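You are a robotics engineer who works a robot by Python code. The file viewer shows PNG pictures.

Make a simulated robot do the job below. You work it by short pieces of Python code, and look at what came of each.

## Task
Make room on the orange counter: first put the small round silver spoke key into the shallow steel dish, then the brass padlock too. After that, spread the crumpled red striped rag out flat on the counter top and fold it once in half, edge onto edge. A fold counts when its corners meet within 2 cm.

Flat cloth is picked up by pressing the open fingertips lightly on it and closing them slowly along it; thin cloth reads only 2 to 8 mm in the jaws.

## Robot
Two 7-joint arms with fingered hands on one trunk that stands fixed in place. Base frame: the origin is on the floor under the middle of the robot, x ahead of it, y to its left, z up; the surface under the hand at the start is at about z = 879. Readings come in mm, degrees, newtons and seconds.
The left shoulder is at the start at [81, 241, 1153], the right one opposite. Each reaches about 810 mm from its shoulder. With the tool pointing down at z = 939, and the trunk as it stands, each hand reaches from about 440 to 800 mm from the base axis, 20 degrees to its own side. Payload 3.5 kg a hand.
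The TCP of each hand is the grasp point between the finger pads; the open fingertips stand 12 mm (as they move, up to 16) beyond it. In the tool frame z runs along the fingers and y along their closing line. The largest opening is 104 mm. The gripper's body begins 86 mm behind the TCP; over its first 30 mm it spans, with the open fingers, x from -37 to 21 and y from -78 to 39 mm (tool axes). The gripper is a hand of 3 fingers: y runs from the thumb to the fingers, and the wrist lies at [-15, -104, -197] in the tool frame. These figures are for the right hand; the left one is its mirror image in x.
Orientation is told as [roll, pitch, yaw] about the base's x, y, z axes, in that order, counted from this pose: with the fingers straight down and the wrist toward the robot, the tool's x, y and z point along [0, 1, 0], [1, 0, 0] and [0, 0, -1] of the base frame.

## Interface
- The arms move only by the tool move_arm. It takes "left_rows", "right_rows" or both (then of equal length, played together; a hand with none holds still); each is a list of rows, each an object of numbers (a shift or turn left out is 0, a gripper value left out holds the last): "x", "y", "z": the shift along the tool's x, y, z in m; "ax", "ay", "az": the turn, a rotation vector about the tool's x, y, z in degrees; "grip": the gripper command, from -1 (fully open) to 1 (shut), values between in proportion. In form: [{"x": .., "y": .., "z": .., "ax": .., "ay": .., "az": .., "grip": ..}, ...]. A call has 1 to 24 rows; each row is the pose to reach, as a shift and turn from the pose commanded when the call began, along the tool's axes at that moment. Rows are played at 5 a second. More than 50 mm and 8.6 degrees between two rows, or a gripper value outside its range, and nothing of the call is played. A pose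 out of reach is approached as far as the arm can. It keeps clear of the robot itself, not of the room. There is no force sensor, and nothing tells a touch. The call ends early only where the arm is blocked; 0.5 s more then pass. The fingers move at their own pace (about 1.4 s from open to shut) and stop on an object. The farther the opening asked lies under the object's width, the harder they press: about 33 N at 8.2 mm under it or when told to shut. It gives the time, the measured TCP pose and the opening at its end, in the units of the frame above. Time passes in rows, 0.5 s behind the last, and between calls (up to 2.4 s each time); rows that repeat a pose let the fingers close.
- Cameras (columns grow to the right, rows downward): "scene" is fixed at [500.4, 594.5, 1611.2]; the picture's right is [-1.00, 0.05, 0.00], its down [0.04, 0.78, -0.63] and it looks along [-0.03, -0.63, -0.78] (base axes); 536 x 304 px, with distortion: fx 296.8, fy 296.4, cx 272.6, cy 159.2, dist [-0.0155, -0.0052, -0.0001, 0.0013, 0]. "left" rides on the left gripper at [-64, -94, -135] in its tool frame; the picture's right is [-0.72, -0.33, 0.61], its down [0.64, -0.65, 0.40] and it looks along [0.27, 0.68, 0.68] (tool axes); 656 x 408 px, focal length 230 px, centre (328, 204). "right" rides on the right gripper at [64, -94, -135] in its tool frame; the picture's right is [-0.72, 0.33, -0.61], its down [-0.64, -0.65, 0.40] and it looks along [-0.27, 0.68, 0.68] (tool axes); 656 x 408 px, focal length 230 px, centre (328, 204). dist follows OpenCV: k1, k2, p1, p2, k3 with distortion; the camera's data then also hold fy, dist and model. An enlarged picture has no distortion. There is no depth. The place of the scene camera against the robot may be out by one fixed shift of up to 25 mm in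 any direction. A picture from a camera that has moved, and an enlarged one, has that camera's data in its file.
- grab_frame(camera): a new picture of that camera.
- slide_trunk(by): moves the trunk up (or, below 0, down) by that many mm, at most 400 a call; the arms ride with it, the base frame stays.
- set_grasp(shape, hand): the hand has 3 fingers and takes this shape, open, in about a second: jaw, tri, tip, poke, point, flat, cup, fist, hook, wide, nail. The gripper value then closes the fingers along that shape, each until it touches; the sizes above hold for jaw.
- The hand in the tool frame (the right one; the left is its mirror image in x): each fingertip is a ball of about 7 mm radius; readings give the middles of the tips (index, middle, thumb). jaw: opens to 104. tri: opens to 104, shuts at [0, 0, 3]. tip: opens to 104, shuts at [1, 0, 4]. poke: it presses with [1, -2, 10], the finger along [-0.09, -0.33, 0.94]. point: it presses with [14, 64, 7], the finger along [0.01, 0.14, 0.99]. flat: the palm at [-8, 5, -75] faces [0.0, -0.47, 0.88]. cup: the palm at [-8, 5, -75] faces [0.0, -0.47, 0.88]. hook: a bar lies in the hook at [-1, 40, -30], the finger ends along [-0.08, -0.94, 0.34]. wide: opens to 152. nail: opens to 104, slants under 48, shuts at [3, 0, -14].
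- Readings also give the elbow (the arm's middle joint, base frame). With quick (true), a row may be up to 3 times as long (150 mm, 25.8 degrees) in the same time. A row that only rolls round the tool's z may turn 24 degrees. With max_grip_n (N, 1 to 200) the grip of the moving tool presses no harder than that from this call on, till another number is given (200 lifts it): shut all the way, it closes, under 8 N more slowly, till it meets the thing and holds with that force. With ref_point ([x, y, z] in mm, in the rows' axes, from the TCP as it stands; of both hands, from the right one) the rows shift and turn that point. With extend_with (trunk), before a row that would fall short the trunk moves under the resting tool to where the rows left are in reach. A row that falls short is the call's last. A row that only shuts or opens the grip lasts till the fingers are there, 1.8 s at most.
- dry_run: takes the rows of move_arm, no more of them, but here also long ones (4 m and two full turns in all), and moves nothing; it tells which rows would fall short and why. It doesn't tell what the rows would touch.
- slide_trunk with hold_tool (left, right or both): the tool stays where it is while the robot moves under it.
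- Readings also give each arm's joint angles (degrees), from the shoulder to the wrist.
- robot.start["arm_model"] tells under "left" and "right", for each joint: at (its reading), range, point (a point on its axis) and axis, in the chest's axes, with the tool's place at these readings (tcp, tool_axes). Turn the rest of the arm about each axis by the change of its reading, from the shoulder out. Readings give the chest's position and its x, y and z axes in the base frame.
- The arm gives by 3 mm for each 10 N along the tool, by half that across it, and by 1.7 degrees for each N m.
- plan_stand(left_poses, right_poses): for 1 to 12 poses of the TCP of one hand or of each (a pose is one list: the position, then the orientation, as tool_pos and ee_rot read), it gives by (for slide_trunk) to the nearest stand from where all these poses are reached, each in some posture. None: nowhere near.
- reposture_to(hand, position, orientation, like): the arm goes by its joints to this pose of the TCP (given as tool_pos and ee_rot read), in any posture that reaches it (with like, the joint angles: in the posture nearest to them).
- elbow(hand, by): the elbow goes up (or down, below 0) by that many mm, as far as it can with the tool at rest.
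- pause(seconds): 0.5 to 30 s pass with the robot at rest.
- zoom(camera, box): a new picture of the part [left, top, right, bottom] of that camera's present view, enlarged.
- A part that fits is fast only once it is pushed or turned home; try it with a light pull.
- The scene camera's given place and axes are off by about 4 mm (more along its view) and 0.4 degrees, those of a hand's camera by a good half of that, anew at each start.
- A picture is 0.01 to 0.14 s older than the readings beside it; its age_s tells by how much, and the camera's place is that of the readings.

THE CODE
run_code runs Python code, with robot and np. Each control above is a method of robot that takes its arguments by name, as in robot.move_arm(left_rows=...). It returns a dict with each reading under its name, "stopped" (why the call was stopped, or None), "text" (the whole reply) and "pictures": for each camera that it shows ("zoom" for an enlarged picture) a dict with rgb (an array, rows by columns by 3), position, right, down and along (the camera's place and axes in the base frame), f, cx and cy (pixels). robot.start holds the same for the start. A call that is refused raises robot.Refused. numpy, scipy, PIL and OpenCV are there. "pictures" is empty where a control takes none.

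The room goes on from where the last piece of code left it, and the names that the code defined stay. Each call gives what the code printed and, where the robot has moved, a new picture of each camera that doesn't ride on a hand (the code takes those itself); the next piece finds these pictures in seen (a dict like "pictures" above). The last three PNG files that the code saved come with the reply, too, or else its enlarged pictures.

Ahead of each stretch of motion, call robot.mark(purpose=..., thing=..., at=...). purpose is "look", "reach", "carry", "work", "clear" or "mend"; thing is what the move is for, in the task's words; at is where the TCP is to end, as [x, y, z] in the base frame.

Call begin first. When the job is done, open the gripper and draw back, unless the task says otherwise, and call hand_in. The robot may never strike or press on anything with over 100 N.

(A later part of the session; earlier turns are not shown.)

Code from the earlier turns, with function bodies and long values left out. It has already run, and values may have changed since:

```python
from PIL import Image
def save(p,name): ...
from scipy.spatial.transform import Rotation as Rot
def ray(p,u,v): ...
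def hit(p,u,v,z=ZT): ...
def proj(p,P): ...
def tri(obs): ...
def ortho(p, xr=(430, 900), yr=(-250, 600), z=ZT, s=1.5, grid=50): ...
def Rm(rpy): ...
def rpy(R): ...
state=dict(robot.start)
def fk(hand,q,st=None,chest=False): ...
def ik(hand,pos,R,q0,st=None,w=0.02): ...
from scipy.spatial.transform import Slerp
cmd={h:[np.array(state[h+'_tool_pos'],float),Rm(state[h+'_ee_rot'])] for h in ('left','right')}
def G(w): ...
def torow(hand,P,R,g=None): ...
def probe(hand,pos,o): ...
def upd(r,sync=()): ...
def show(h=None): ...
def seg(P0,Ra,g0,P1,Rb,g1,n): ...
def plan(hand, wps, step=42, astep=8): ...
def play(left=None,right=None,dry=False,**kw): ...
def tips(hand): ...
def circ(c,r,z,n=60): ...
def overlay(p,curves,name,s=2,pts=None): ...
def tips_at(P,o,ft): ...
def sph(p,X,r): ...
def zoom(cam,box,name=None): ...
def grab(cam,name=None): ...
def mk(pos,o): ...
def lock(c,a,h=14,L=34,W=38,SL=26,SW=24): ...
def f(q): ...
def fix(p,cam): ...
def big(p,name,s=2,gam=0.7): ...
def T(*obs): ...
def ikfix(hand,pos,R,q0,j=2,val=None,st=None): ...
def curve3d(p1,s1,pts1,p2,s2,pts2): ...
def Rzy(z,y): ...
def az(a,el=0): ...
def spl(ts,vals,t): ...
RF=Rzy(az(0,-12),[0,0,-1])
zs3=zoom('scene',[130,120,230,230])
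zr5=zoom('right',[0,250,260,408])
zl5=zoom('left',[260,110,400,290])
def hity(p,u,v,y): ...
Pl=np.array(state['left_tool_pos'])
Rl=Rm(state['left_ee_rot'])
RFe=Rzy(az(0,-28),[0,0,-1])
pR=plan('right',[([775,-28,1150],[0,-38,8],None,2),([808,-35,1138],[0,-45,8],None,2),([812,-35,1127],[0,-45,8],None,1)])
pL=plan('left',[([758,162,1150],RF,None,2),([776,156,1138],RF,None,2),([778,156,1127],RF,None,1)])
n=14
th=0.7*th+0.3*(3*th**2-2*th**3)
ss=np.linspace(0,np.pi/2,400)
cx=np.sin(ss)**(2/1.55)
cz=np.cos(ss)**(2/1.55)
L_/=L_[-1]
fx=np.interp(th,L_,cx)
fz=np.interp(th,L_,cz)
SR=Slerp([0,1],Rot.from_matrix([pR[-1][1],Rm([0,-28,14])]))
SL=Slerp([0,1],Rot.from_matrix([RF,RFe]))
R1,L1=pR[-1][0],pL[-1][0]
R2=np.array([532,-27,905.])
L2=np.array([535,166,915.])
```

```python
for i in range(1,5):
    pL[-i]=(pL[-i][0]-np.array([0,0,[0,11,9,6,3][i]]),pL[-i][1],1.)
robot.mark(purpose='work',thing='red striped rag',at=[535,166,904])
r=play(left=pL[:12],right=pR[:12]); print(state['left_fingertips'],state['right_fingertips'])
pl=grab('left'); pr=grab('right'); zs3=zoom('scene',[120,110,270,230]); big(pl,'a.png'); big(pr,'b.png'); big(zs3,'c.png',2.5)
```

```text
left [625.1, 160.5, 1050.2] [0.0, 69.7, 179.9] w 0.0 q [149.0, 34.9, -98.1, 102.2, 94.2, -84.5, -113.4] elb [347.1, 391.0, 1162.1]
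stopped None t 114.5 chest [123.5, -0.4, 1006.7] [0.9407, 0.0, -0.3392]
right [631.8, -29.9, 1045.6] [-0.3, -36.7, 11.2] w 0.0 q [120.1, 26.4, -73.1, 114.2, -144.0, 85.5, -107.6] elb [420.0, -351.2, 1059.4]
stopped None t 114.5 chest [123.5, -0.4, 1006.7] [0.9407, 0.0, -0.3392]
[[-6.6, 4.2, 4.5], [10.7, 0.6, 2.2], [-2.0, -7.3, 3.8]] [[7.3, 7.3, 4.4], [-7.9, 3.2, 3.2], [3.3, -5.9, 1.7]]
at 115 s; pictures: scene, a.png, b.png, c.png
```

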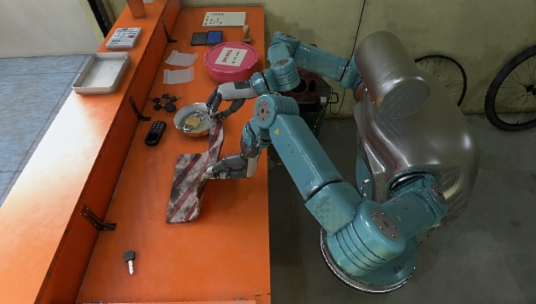

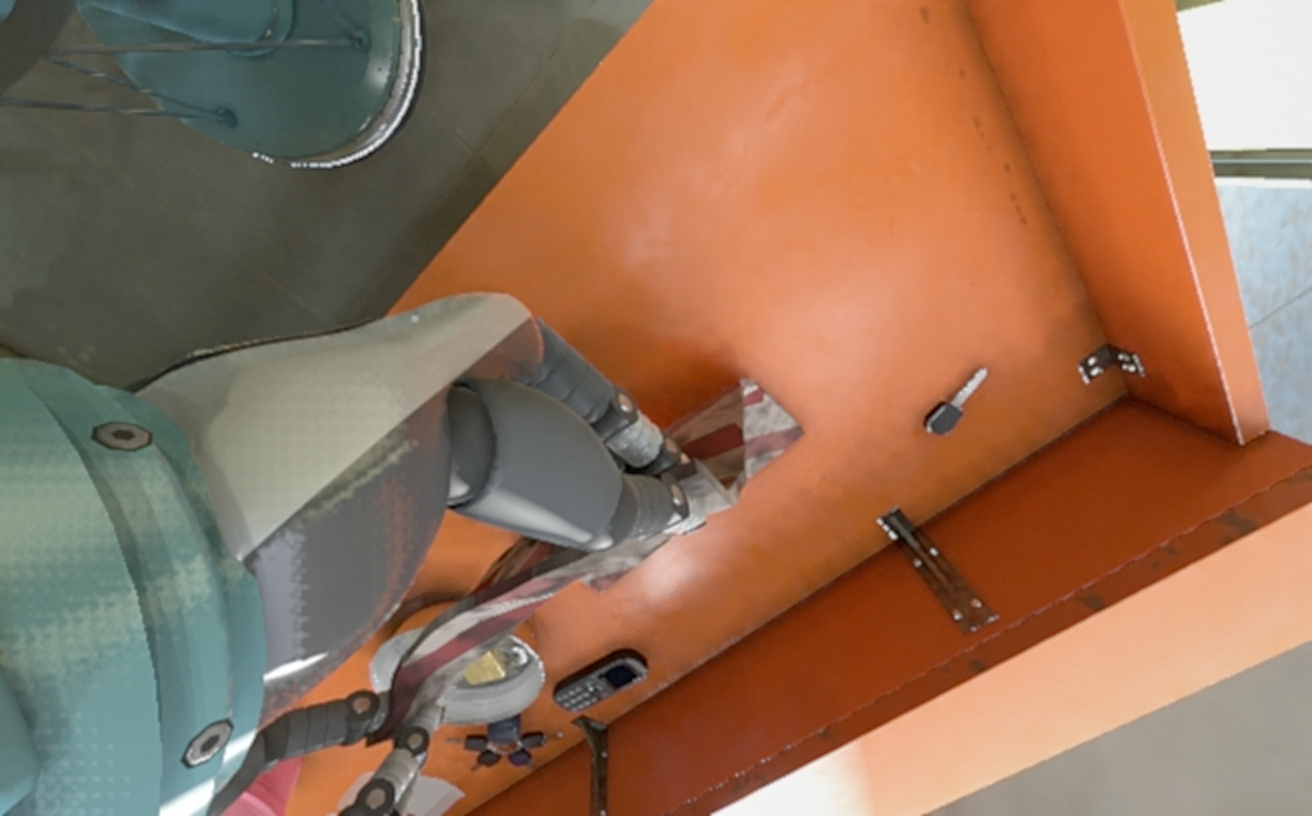

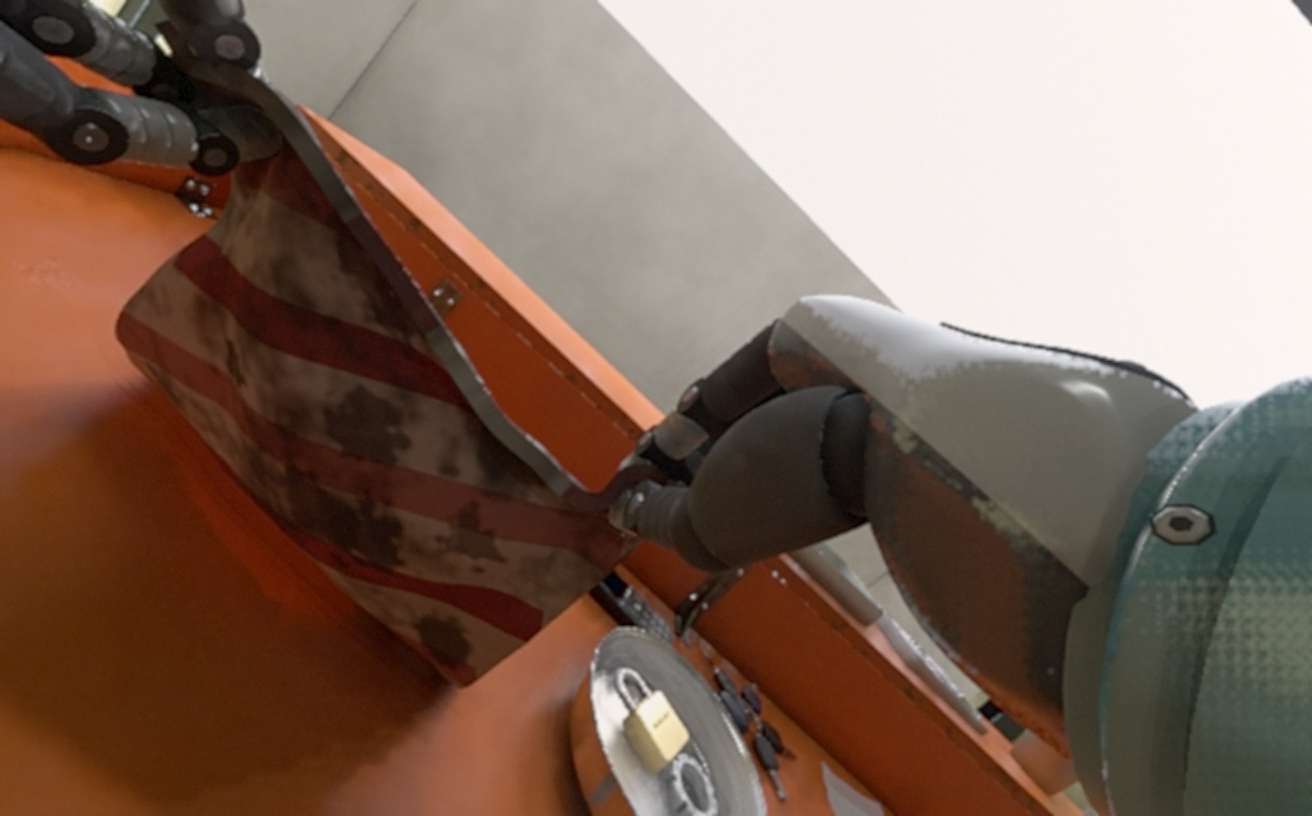

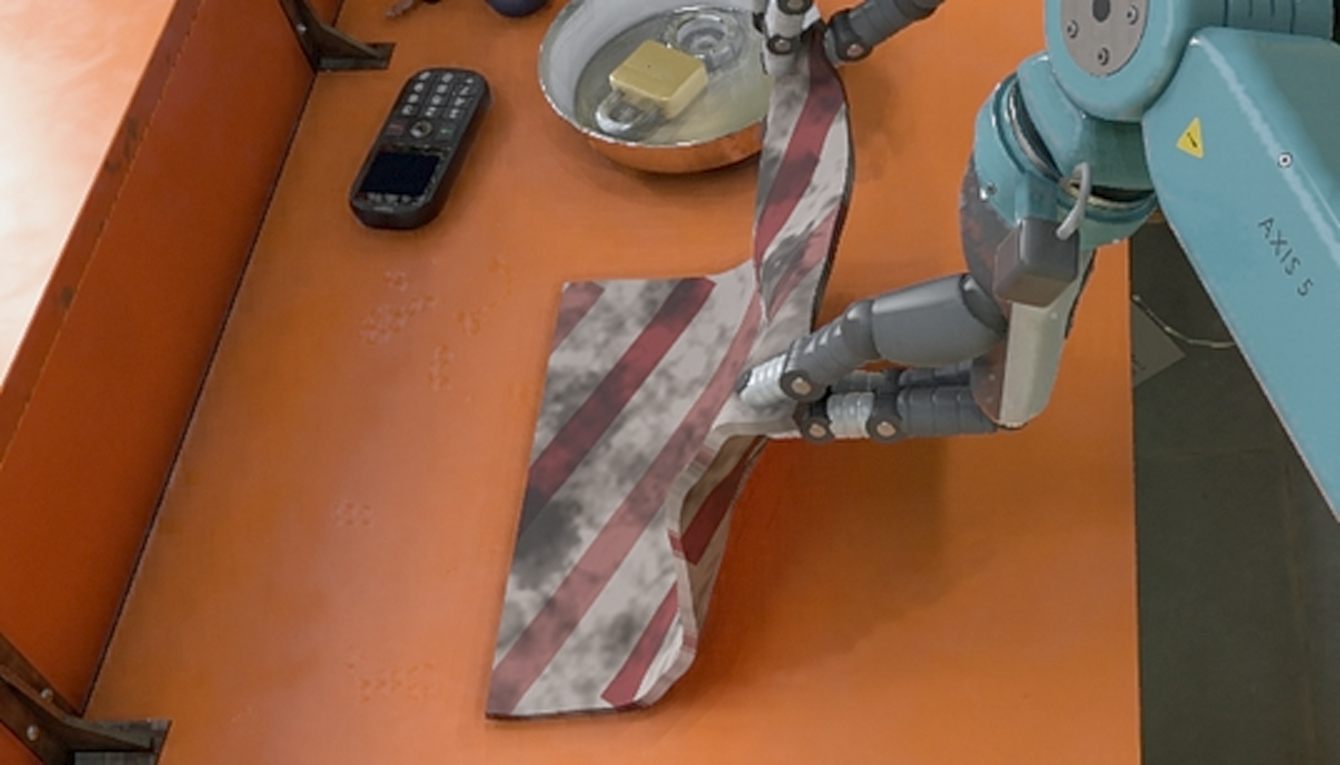

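```python
for nm,u,v in (('B',567,282),('C',487,713),('dark2 L',602,699),('dark3 R',714,286),('pale R',604,287)):
    print(nm,hit(zs3,u/2.5,v/2.5,886).round(1))
print(T((zs3,2.5,487,713),(pl,2,803,430)),T((zs3,2.5,567,282),(pl,2,604,590)))
print('darkA end L',T((zs3,2.5,696,566),(pr,2,175,268)),'dark2 R',T((zs3,2.5,755,262),(pr,2,530,640)))
print('counter edge',hit(zs3,1141/2.5,760/2.5),hit(zs3,1131/2.5,250/2.5))
```

```text
B [774.2 -38.  886. ]
C [773.1 199.8 886. ]
dark2 L [725.6 195.9 886. ]
dark3 R [700.3 -31.3 886. ]
pale R [755.2 -33.7 886. ]
(array([774.5, 198. , 883. ]), array([0.3, 0.3])) (array([772.1, -32.8, 891.4]), array([0.4, 0.4]))
darkA end L (array([671.4, 182.1, 964.5]), array([1.2, 1.2])) dark2 R (array([683. , -43.2, 914.2]), array([17.3, 17.3]))
counter edge [498.66219908 232.72166128 879.        ] [490.75982537 -50.03660003 879.        ]
at 115 s; pictures: none, as the robot has not moved
```

```python
hs=[147,128,100,72,48,30,19]; xs=[611,598,576,556,542,533,528]
SL=Slerp([0,1],Rot.from_matrix([cmd['left'][1],RFe])); SR=Slerp([0,1],Rot.from_matrix([cmd['right'][1],Rm([0,-30,12])]))
yl0,yr0=cmd['left'][0][1],cmd['right'][0][1]
pL2=[];pR2=[]
for i,(h,x) in enumerate(zip(hs,xs)):
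    f=(i+1)/len(hs)
    pL2.append((np.array([x+1,yl0+(172-yl0)*f,886.+h]),SL(f).as_matrix(),1.))
    pR2.append((np.array([x+4*(1-f)-1,yr0+(-20-yr0)*f,885.+h]),SR(f).as_matrix(),1.))
r=play(left=pL2,right=pR2,dry=True)
if 'every row' in r['text']:
    r=play(left=pL2,right=pR2)
    pl=grab('left'); pr=grab('right'); zs3=zoom('scene',[150,130,300,240]); big(pl,'a.png'); big(pr,'b.png'); big(zs3,'c.png',2.5)
```

```text
DRY 7 every row is in reach
left fingertips at the last pose, as now bent (base frame): [[532.0, 179.0, 899.0], [532.0, 161.0, 904.0], [537.0, 174.0, 911.0]]
right fingertips at the last pose, as now bent (base frame): [[535.0, -9.0, 903.0], [532.0, -28.0, 902.0], [522.0, -18.0, 897.0]]
left [528.5, 171.7, 905.8] [-0.6, 62.0, 179.4] w 0.0 q [142.9, 43.4, -104.8, 131.5, 88.2, -79.5, -92.7] elb [348.3, 427.0, 1119.7]
stopped None t 119.7 chest [123.4, 1.0, 1003.7] [0.9401, 0.0, -0.341]
right [527.3, -19.2, 903.3] [0.1, -30.1, 12.2] w 0.0 q [115.2, 25.1, -88.9, 137.6, -150.8, 98.8, -84.8] elb [425.2, -339.8, 1024.0]
stopped None t 119.7 chest [123.4, 1.0, 1003.7] [0.9401, 0.0, -0.341]
at 120 s; pictures: scene, a.png, b.png, c.png
```

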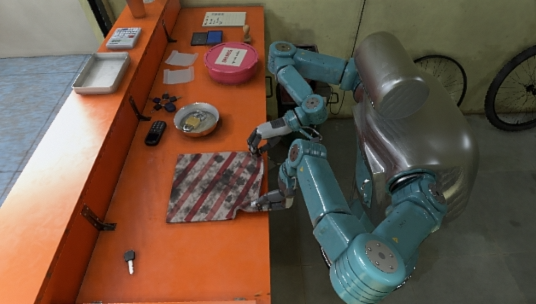

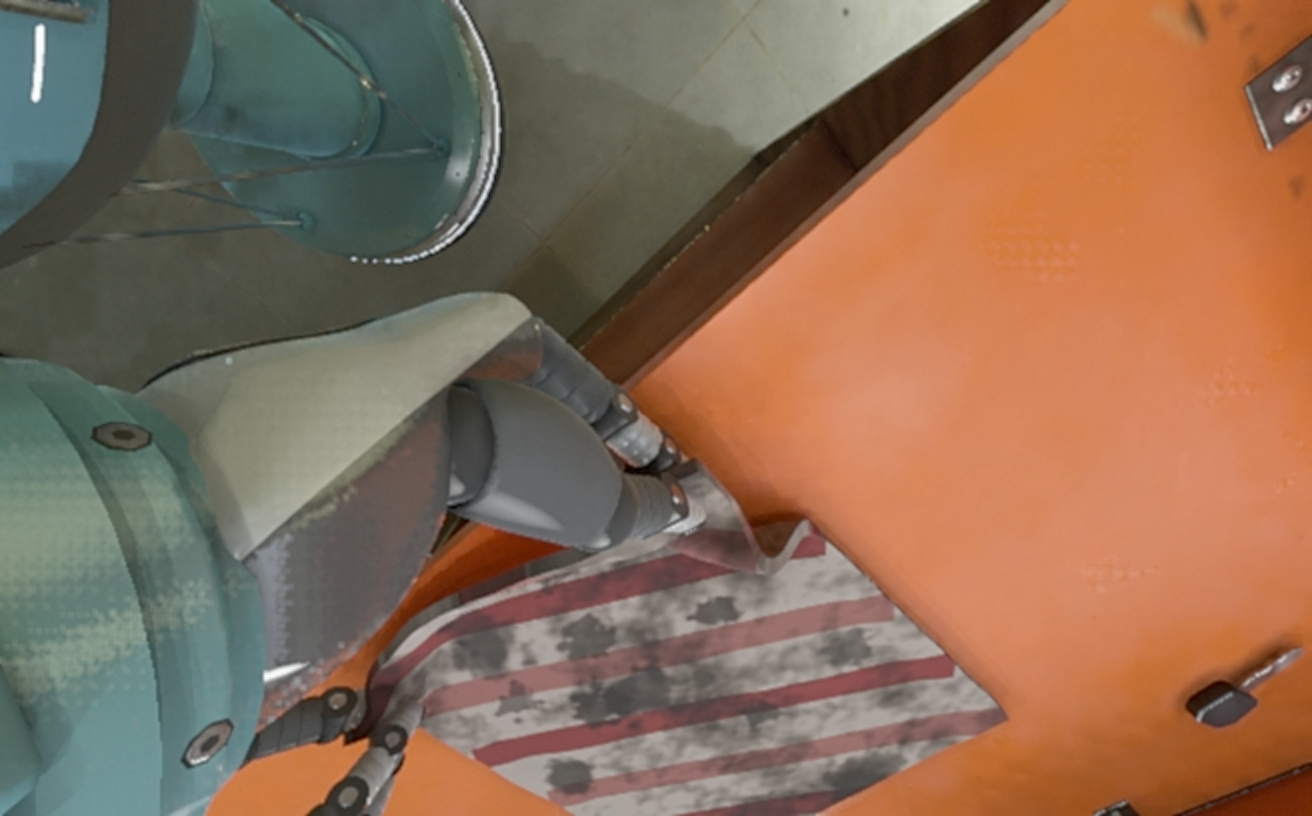

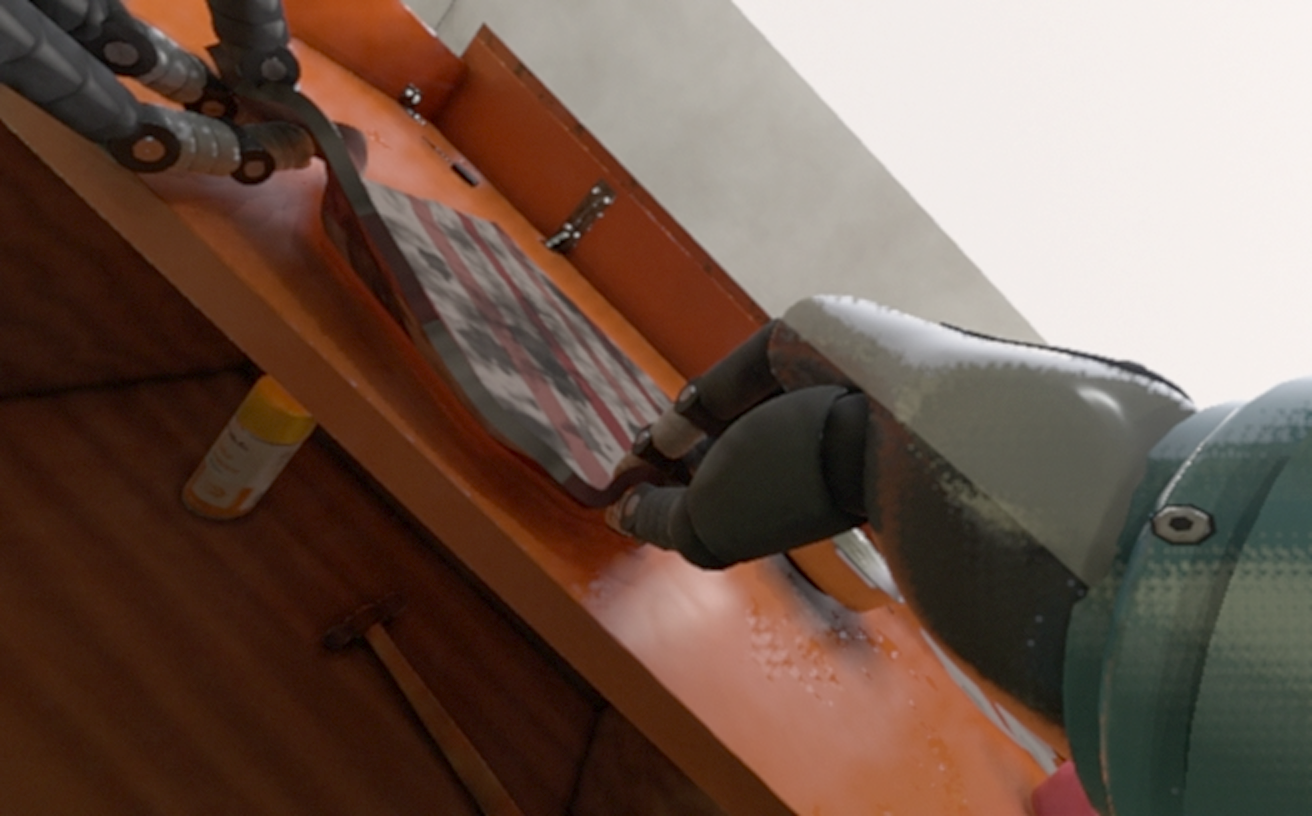

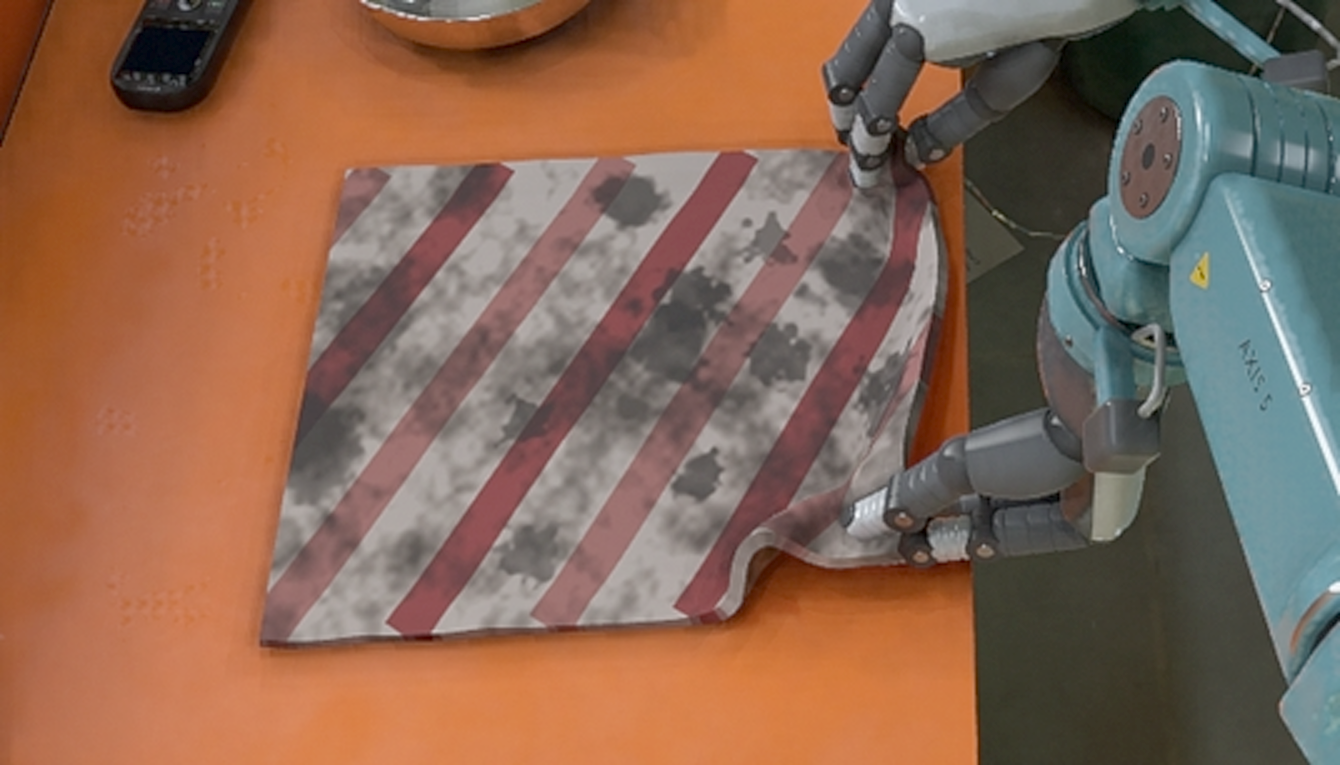

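```python
im=ortho(zs3,xr=(470,810),yr=(-80,250),z=886,s=2.6,grid=25); Image.fromarray(im).save('o.png')
for nm,u,v in (('B',347,169),('C',260,642),('dark2 L',386,624),('darkA L',673,608),('pale1 L',530,615),('dark3 R',514,172),('pale2 R',636,164),('dark2 R',758,157),('R edge',830,151)):
    print(nm,hit(zs3,u/2.5,v/2.5,886).round(1))
print('edge L cam',hit(pl,640/2,378/2),hit(pl,1050/2,2/2),'R cam',hit(pr,590/2,612/2),hit(pr,800/2,812/2),hit(pr,250/2,272/2))
```

```text
B [774.7 -37.7 886. ]
C [773.3 200.8 886. ]
dark2 L [725.8 195.7 886. ]
darkA L [615.  194.8 886. ]
pale1 L [670.4 194.9 886. ]
dark3 R [698.1 -31.8 886. ]
pale2 R [642.5 -33.6 886. ]
dark2 R [586.6 -34.8 886. ]
R edge [553.5 -36.7 886. ]
edge L cam [496.29113067 187.81685514 879.        ] [497.73844081 361.41804482 879.        ] R cam [488.77827229 -29.61723833 879.        ] [ 487.67988048 -124.73945581  879.        ] [496.00130031 118.81891275 879.        ]
at 120 s; pictures: o.png
```

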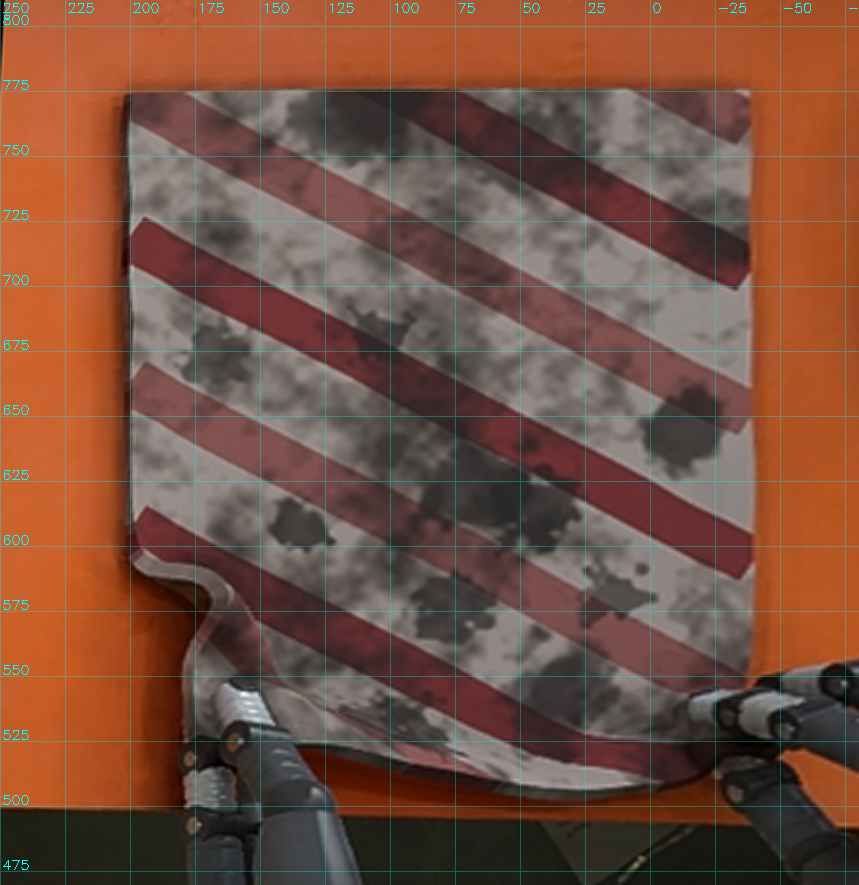

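```python
pL=plan('left',[([513,177,901],None,None,2)]); pR=plan('right',[([520,-20,900],None,None,2)])
r=play(left=pL,right=pR)
zs3=zoom('scene',[150,130,300,240]); big(zs3,'c.png',2.5)
print(hit(zs3,347/2.5,169/2.5,886))
```

```text
left [513.4, 176.8, 901.4] [-0.6, 62.0, 179.4] w 0.0 q [143.2, 45.2, -104.9, 135.3, 87.9, -79.8, -90.7] elb [339.6, 435.0, 1121.3]
stopped None t 123.8 chest [123.0, 1.0, 1004.1] [0.9403, 0.0, -0.3403]
right [521.4, -17.7, 900.7] [0.1, -30.1, 12.2] w 0.0 q [117.6, 24.6, -91.6, 138.8, -150.1, 98.9, -81.4] elb [424.0, -339.8, 1034.7]
stopped None t 123.8 chest [123.0, 1.0, 1004.1] [0.9403, 0.0, -0.3403]
[774.71803487 -37.72210388 886.        ]
at 124 s; pictures: scene, c.png
```

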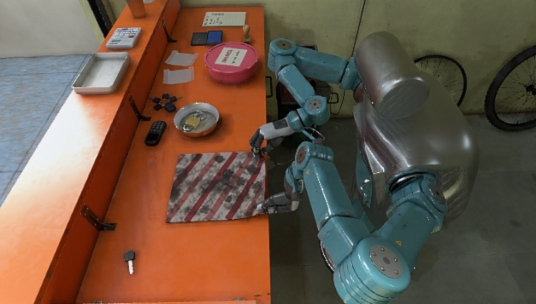

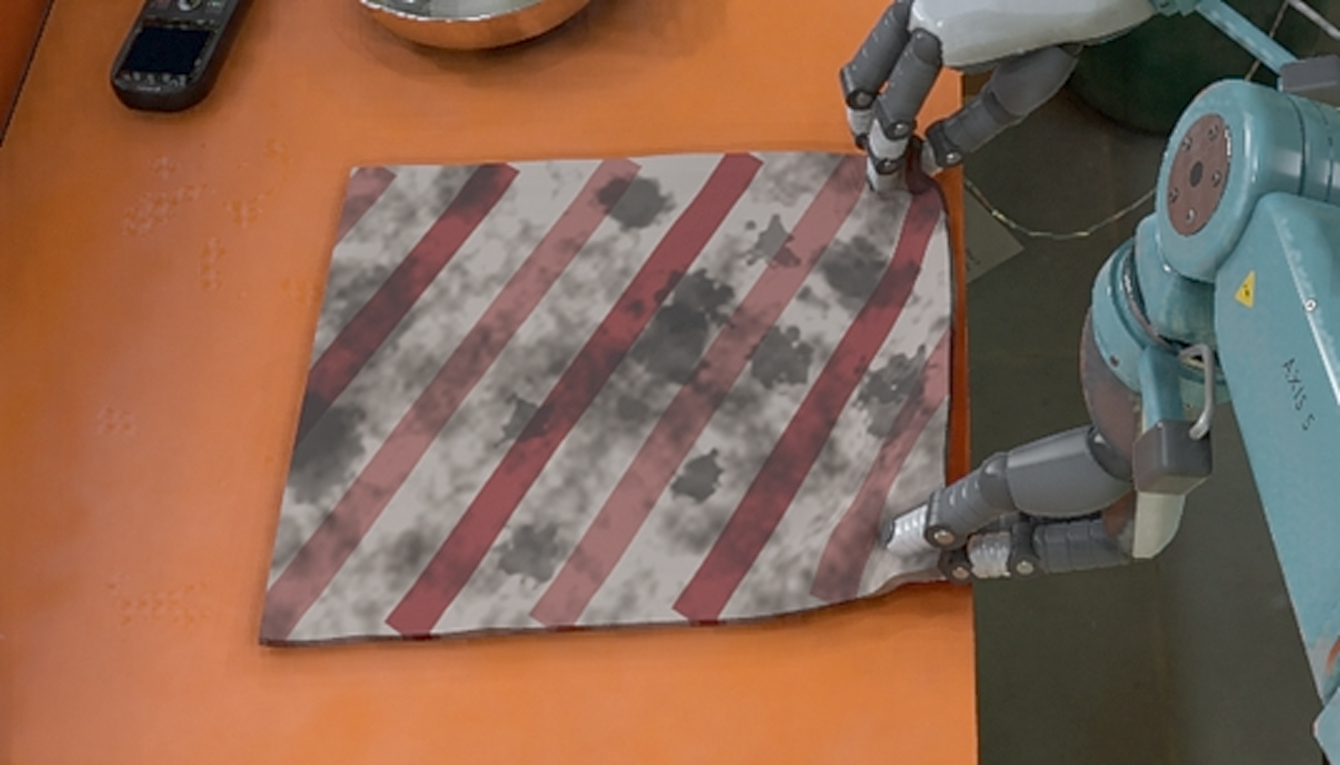

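```python
robot.mark(purpose='clear',thing='red striped rag',at=[482,205,925])
pL=plan('left',[([511,178,910],None,22,2),([495,188,912],None,26,1),([478,205,914],None,28,2)])
pR=plan('right',[([519,-20,906],[0,-28,12],26,2),([511,-22,910],[0,-24,14],38,1),([502,-24,918],[0,-20,16],44,2)])
r=play(left=pL,right=pR,dry=True)
if 'every row' in r['text']:
    r=play(left=pL,right=pR)
    pl=grab('left'); pr=grab('right'); zs3=zoom('scene',[150,130,300,240]); big(pl,'a.png'); big(pr,'b.png'); big(zs3,'c.png',2.5)
```

```text
DRY 5 every row is in reach
left fingertips at the last pose, as now bent (base frame): [[481.0, 212.0, 909.0], [481.0, 194.0, 913.0], [485.0, 207.0, 919.0]]
right fingertips at the last pose, as now bent (base frame): [[509.0, -14.0, 915.0], [508.0, -32.0, 915.0], [496.0, -23.0, 912.0]]
left [478.8, 203.1, 914.2] [-0.7, 62.0, 179.3] w 27.3 q [146.8, 53.0, -102.1, 142.8, 92.3, -83.0, -91.3] elb [307.8, 466.9, 1116.4]
stopped None t 125.8 chest [123.2, 0.8, 1004.1] [0.9402, 0.0001, -0.3405]
right [501.4, -23.3, 917.2] [-0.1, -19.9, 16.4] w 40.8 q [120.7, 27.5, -82.9, 136.7, -131.6, 93.7, -89.1] elb [417.3, -355.8, 1053.5]
stopped None t 125.8 chest [123.2, 0.8, 1004.1] [0.9402, 0.0001, -0.3405]
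at 126 s; pictures: scene, a.png, b.png, c.png
```

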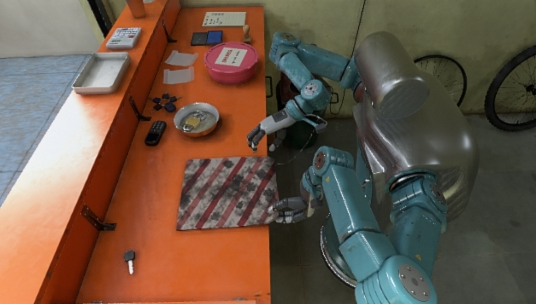

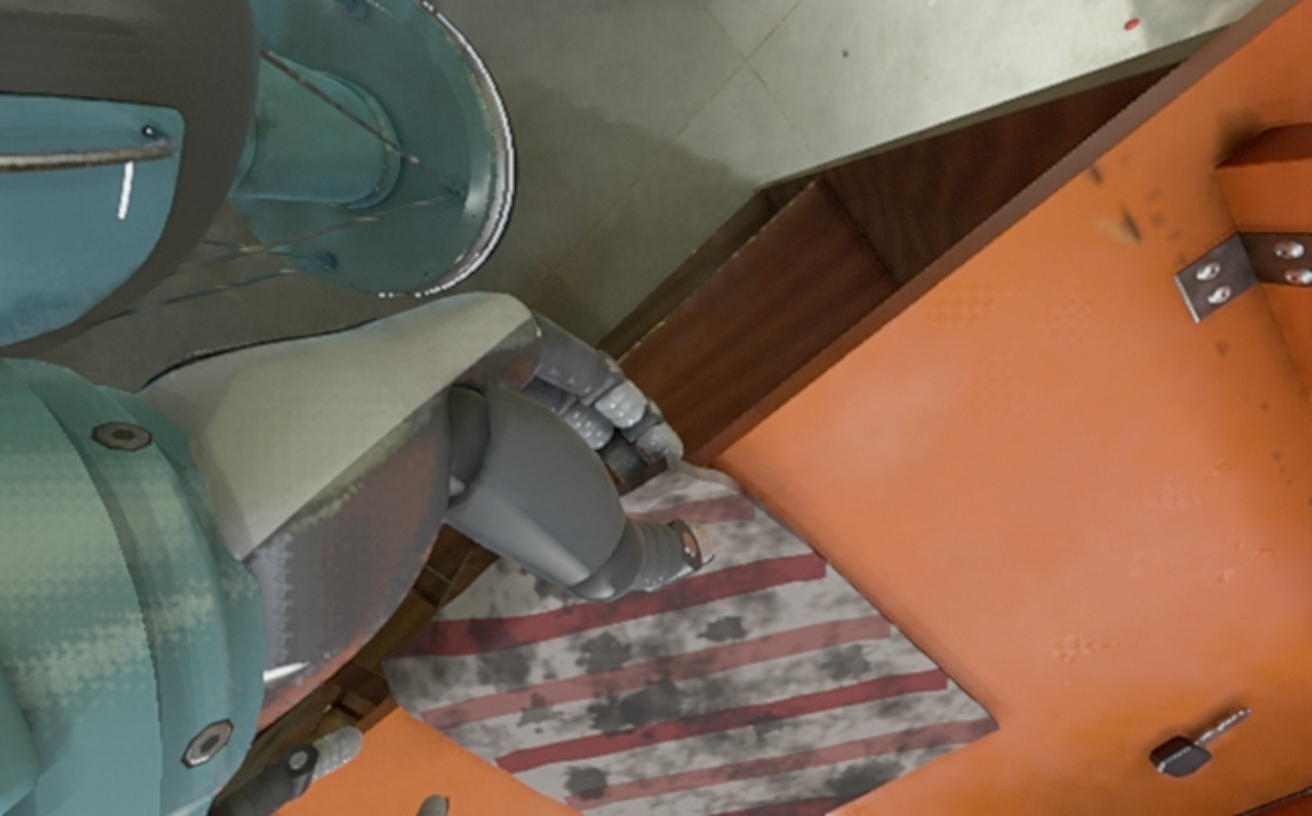

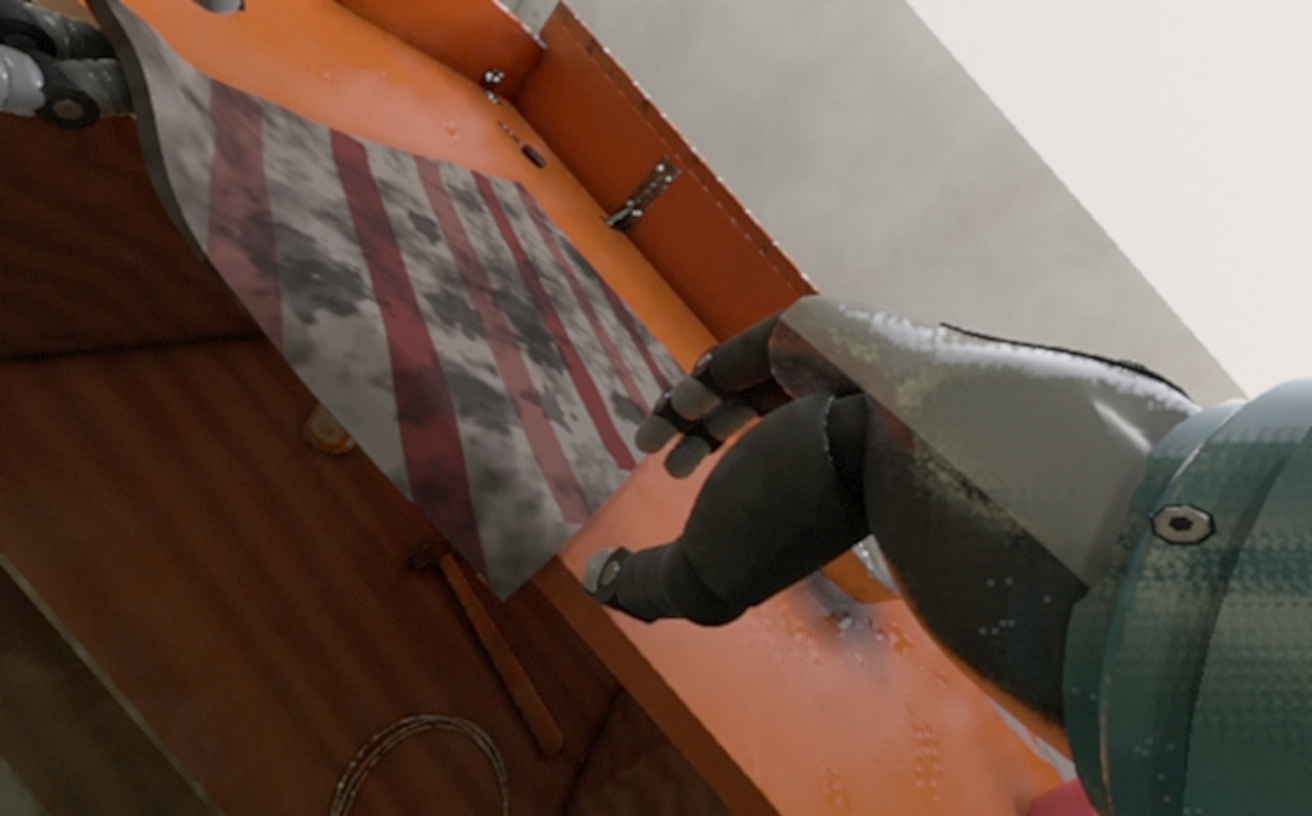

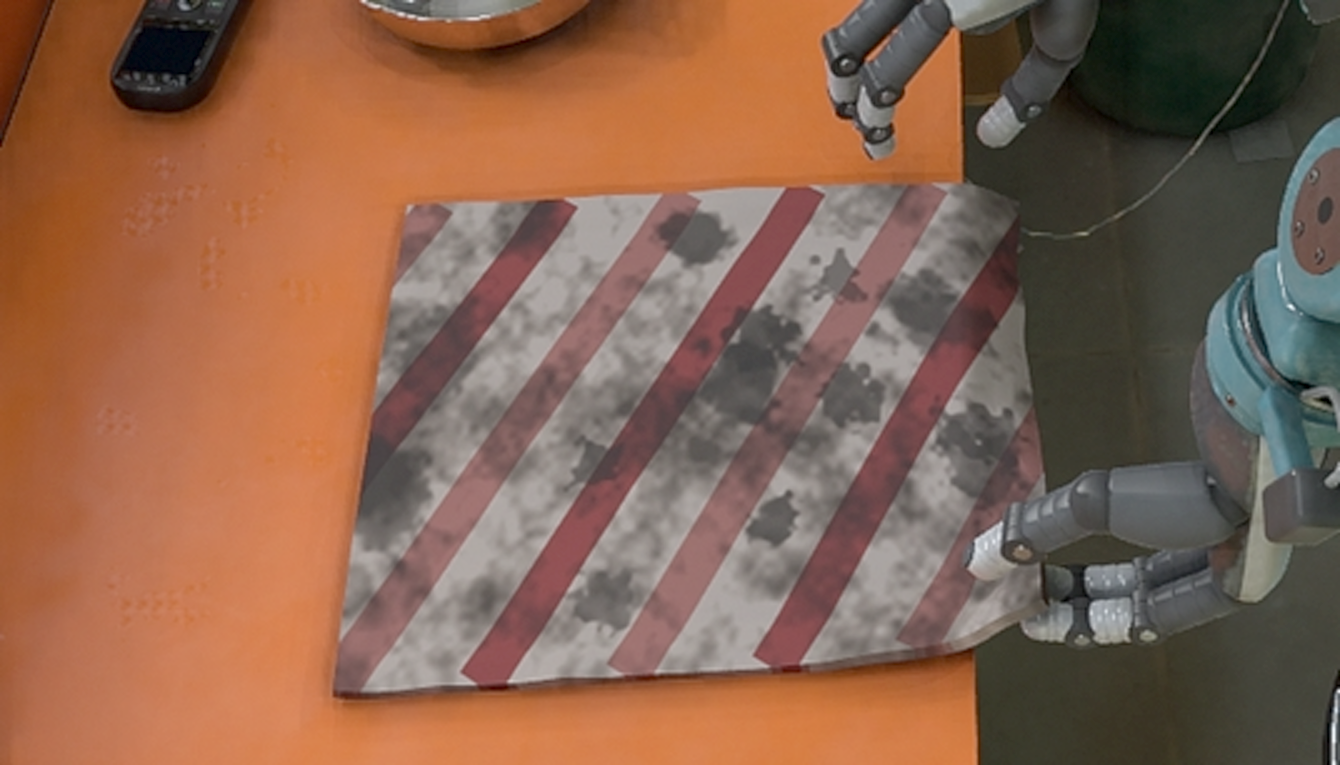

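```python
zl6=zoom('left',[270,180,400,310]); zs4=zoom('scene',[250,195,300,235]); zr6=zoom('right',[0,0,130,130])
big(zl6,'a.png'); big(zs4,'b.png',2.5); big(zr6,'c.png',2,0.6)
print(state['left_fingertips'],tips('left'))
for nm,u,v in (('B',407,205),('C',334,692),('darkA L',753,656)):
    print(nm,hit(zs3,u/2.5,v/2.5,886).round(1))
print('A',T((zs3,2.5,1019,205),(pr,2,503,600),(pl,2,383,668)))
```

```text
[[-6.1, 20.7, 4.1], [11.4, 20.9, 4.3], [0.4, -21.3, 2.5]] [[472.7115432  209.32448168 894.03328183]
 [472.76922526 191.8262205  893.66243315]
 [491.00583869 202.58141491 931.8308982 ]]
B [744.5 -14.8 886. ]
C [741.6 223.4 886. ]
darkA L [583.4 217.  886. ]
A (array([468.1, -16.3, 869.5]), array([2.5, 1.3, 2.8]))
at 126 s; pictures: a.png, b.png, c.png
```

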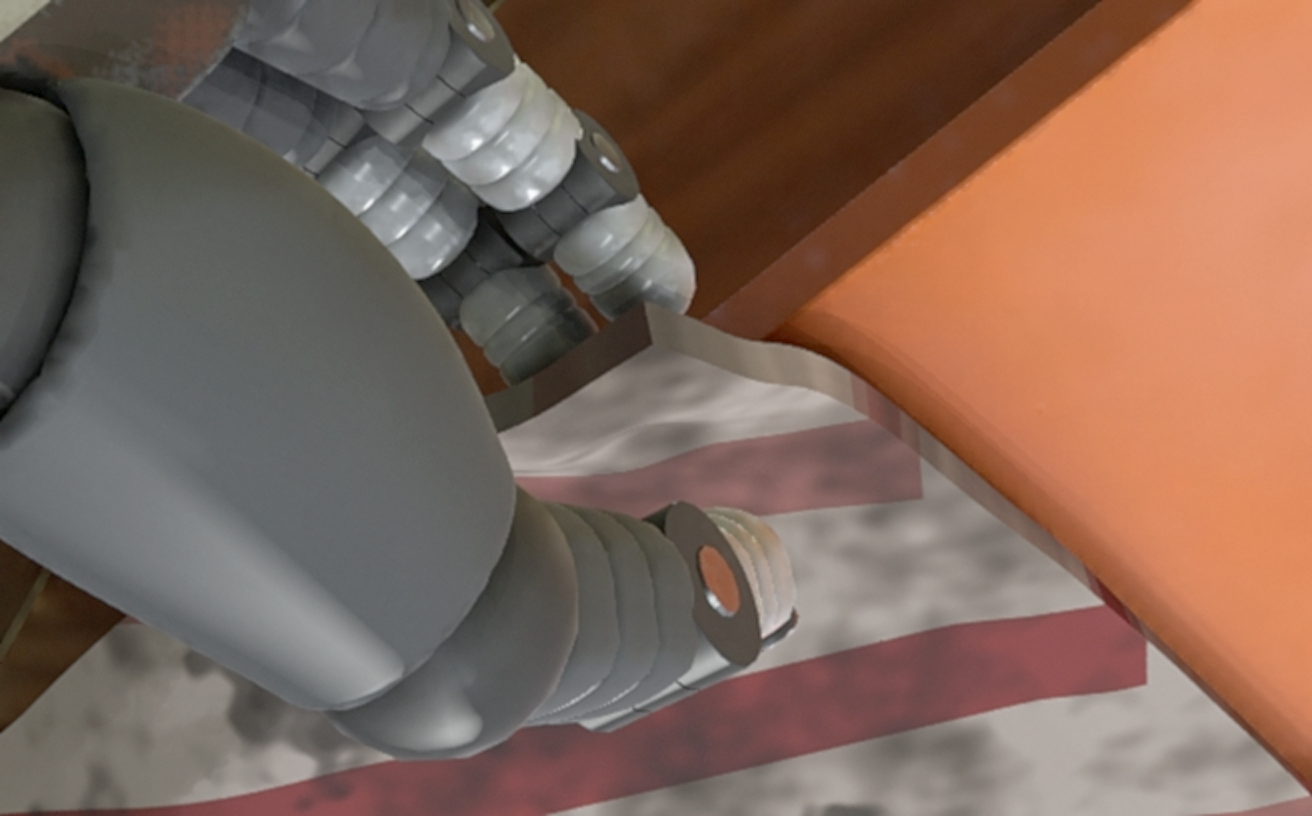

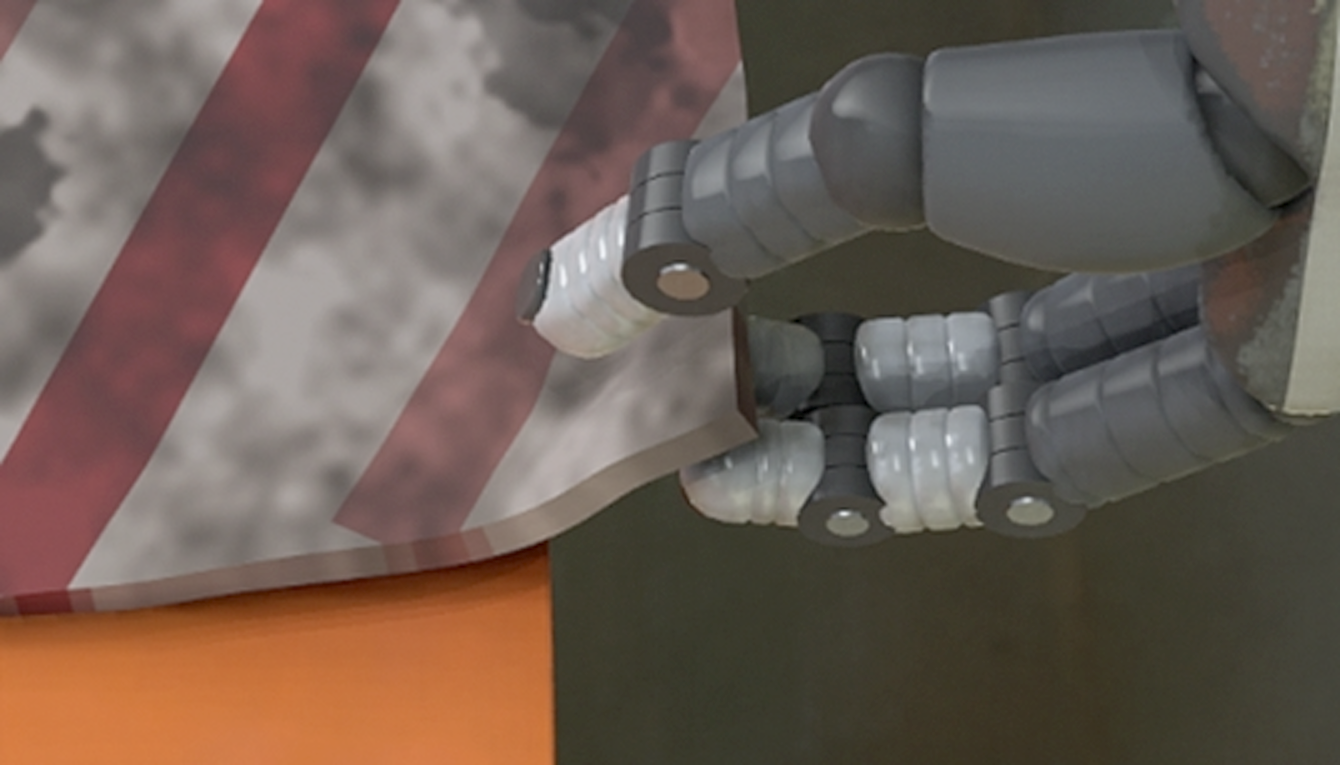

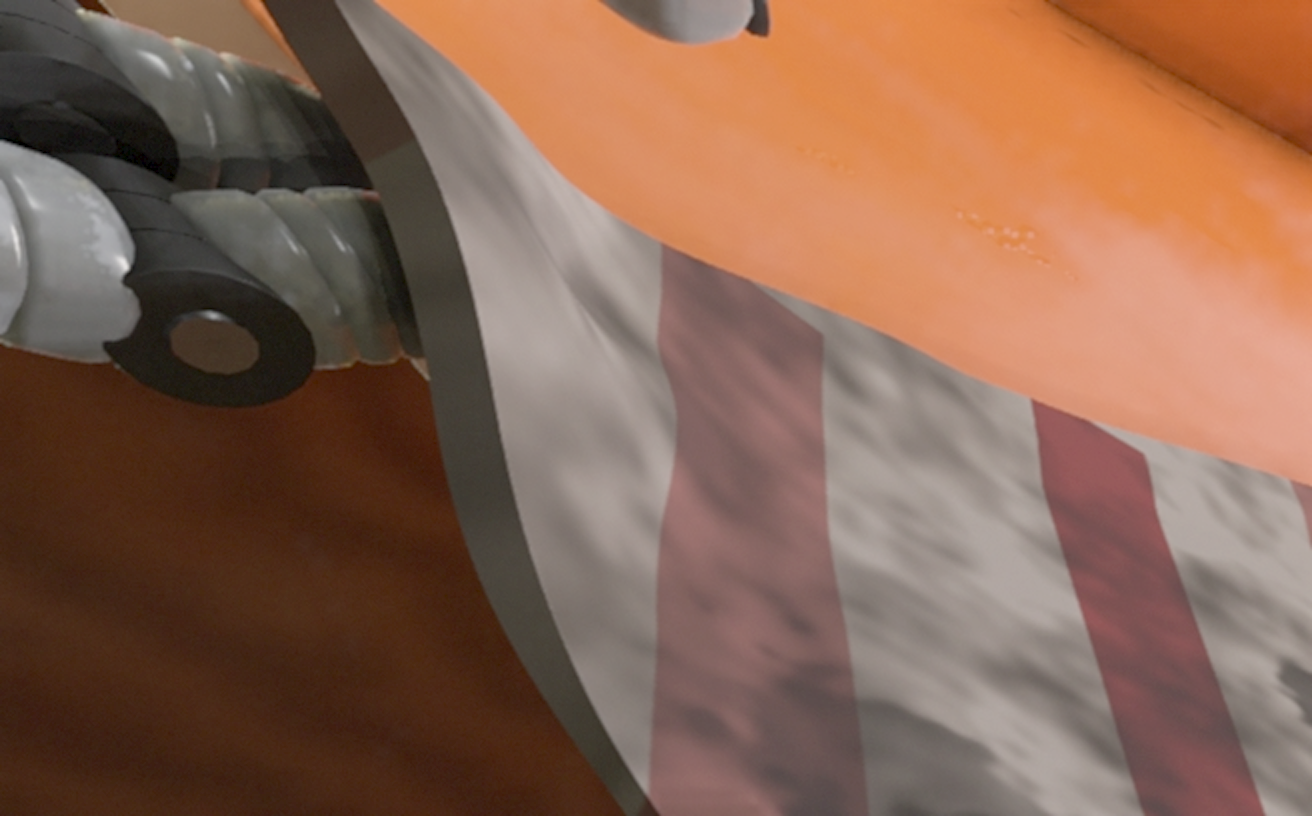

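```python
RLg=Rm([0,-35,-20]); RLm=Rzy(az(-8,-40),[0,-1,0]); RL0=cmd['left'][1]
pL=plan('left',[([478,228,908],None,30,1),([481,250,910],None,30,1),([510,262,960],RLm,36,11),([505,215,950],RLg,44,10)])
pR=plan('right',[([540,10,925],[0,-14,17],50,2),([655,98,915],[0,-0.7,21],50,4),([660,100,897],[0,-0.7,21],50,2),([660,100,896.5],[0,-0.7,21],50,1),([697,81,896.5],[0,-0.7,18.4],50,4),([697,81,896.5],None,50,1),([697,81,915],None,50,1)])
print(len(pL),len(pR))
play(left=pL,right=pR,dry=True)
q=state['left_joint angles']
for P,R,g in pL[1::3]:
    q,e1,e2=ik('left',P,R,q); print(P.round(),q,e1,fk('left',q)[2][5].round())
```

```text
24 15
DRY 24 left hand would fall short: row 21, 22, 23, 24 (row 21: joint 4 at its end (1 is at the shoulder); short by 6.0 mm and 8.0 degrees; the last pose is in reach with the trunk moved by 100.0 mm; with extend_with the robot looks for a place from which the rows are in reach)
left fingertips at the last pose, as now bent (base frame): [[522.0, 202.0, 959.0], [528.0, 218.0, 959.0], [490.0, 220.0, 936.0]]
right fingertips at the last pose, as now bent (base frame): [[722.0, 97.0, 910.0], [728.0, 81.0, 910.0], [668.0, 73.0, 911.0]]
[481. 250. 910.] [ 146.9   64.4 -103.7  143.9   90.8  -84.2 -101.1] 0.0 [ 356.  235. 1095.]
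[488. 253. 922.] [ 146.7   71.9 -101.3  138.1   99.3  -76.1  -96.5] 0.0 [ 374.  277. 1113.]
[496. 256. 935.] [ 145.9   78.8 -100.4  133.6  106.4  -67.3  -90.3] 0.0 [ 384.  321. 1117.]
[503. 259. 948.] [ 144.9   85.2 -100.7  131.2  112.   -57.3  -82.4] 0.0 [ 385.  359. 1109.]
[510. 262. 960.] [ 143.7   91.2 -102.1  131.1  115.1  -45.6  -71.8] 0.0 [ 379.  387. 1091.]
[508. 248. 957.] [ 142.4   93.1 -103.   137.8   97.6  -36.3  -35.9] 0.0 [ 360.  368. 1073.]
[507. 234. 954.] [ 142.8   92.4 -105.2  144.    70.8  -35.4   10.2] 1.0 [ 344.  343. 1061.]
[506. 220. 951.] [ 147.5   87.2 -109.7  144.    60.8  -42.    43.9] 12.3 [ 351.  324. 1066.]
at 126 s; pictures: scene
```

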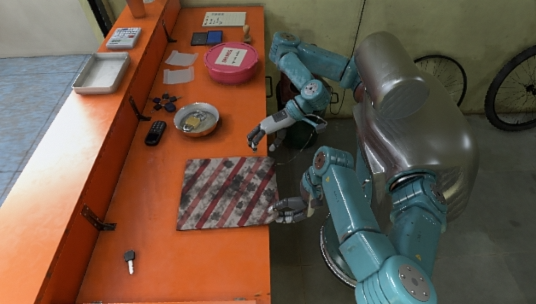

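```python
pL=plan('left',[([478,228,908],None,30,1),([481,250,910],None,30,1),([515,266,950],RLm,40,13)])
robot.mark(purpose='work',thing='red striped rag',at=[697,81,897])
r=play(left=pL,right=pR)
pl=grab('left'); pr=grab('right'); zs3=zoom('scene',[150,130,300,240]); big(pl,'a.png'); big(pr,'b.png'); big(zs3,'c.png',2.5)
```

```text
left [516.0, 266.4, 950.6] [49.8, -3.8, -94.7] w 38.7 q [136.4, 91.2, -98.0, 130.1, 115.0, -44.0, -74.5] elb [162.1, 541.2, 1006.8]
stopped None t 129.5 chest [122.0, 0.3, 1008.8] [0.9411, 0.0, -0.3382]
right [698.3, 81.3, 913.5] [0.0, -0.5, 18.6] w 49.3 q [120.1, -5.6, -83.7, 51.4, -109.2, 71.5, -138.8] elb [431.3, -186.3, 1056.9]
stopped None t 129.5 chest [122.0, 0.3, 1008.8] [0.9411, 0.0, -0.3382]
at 130 s; pictures: scene, a.png, b.png, c.png
```

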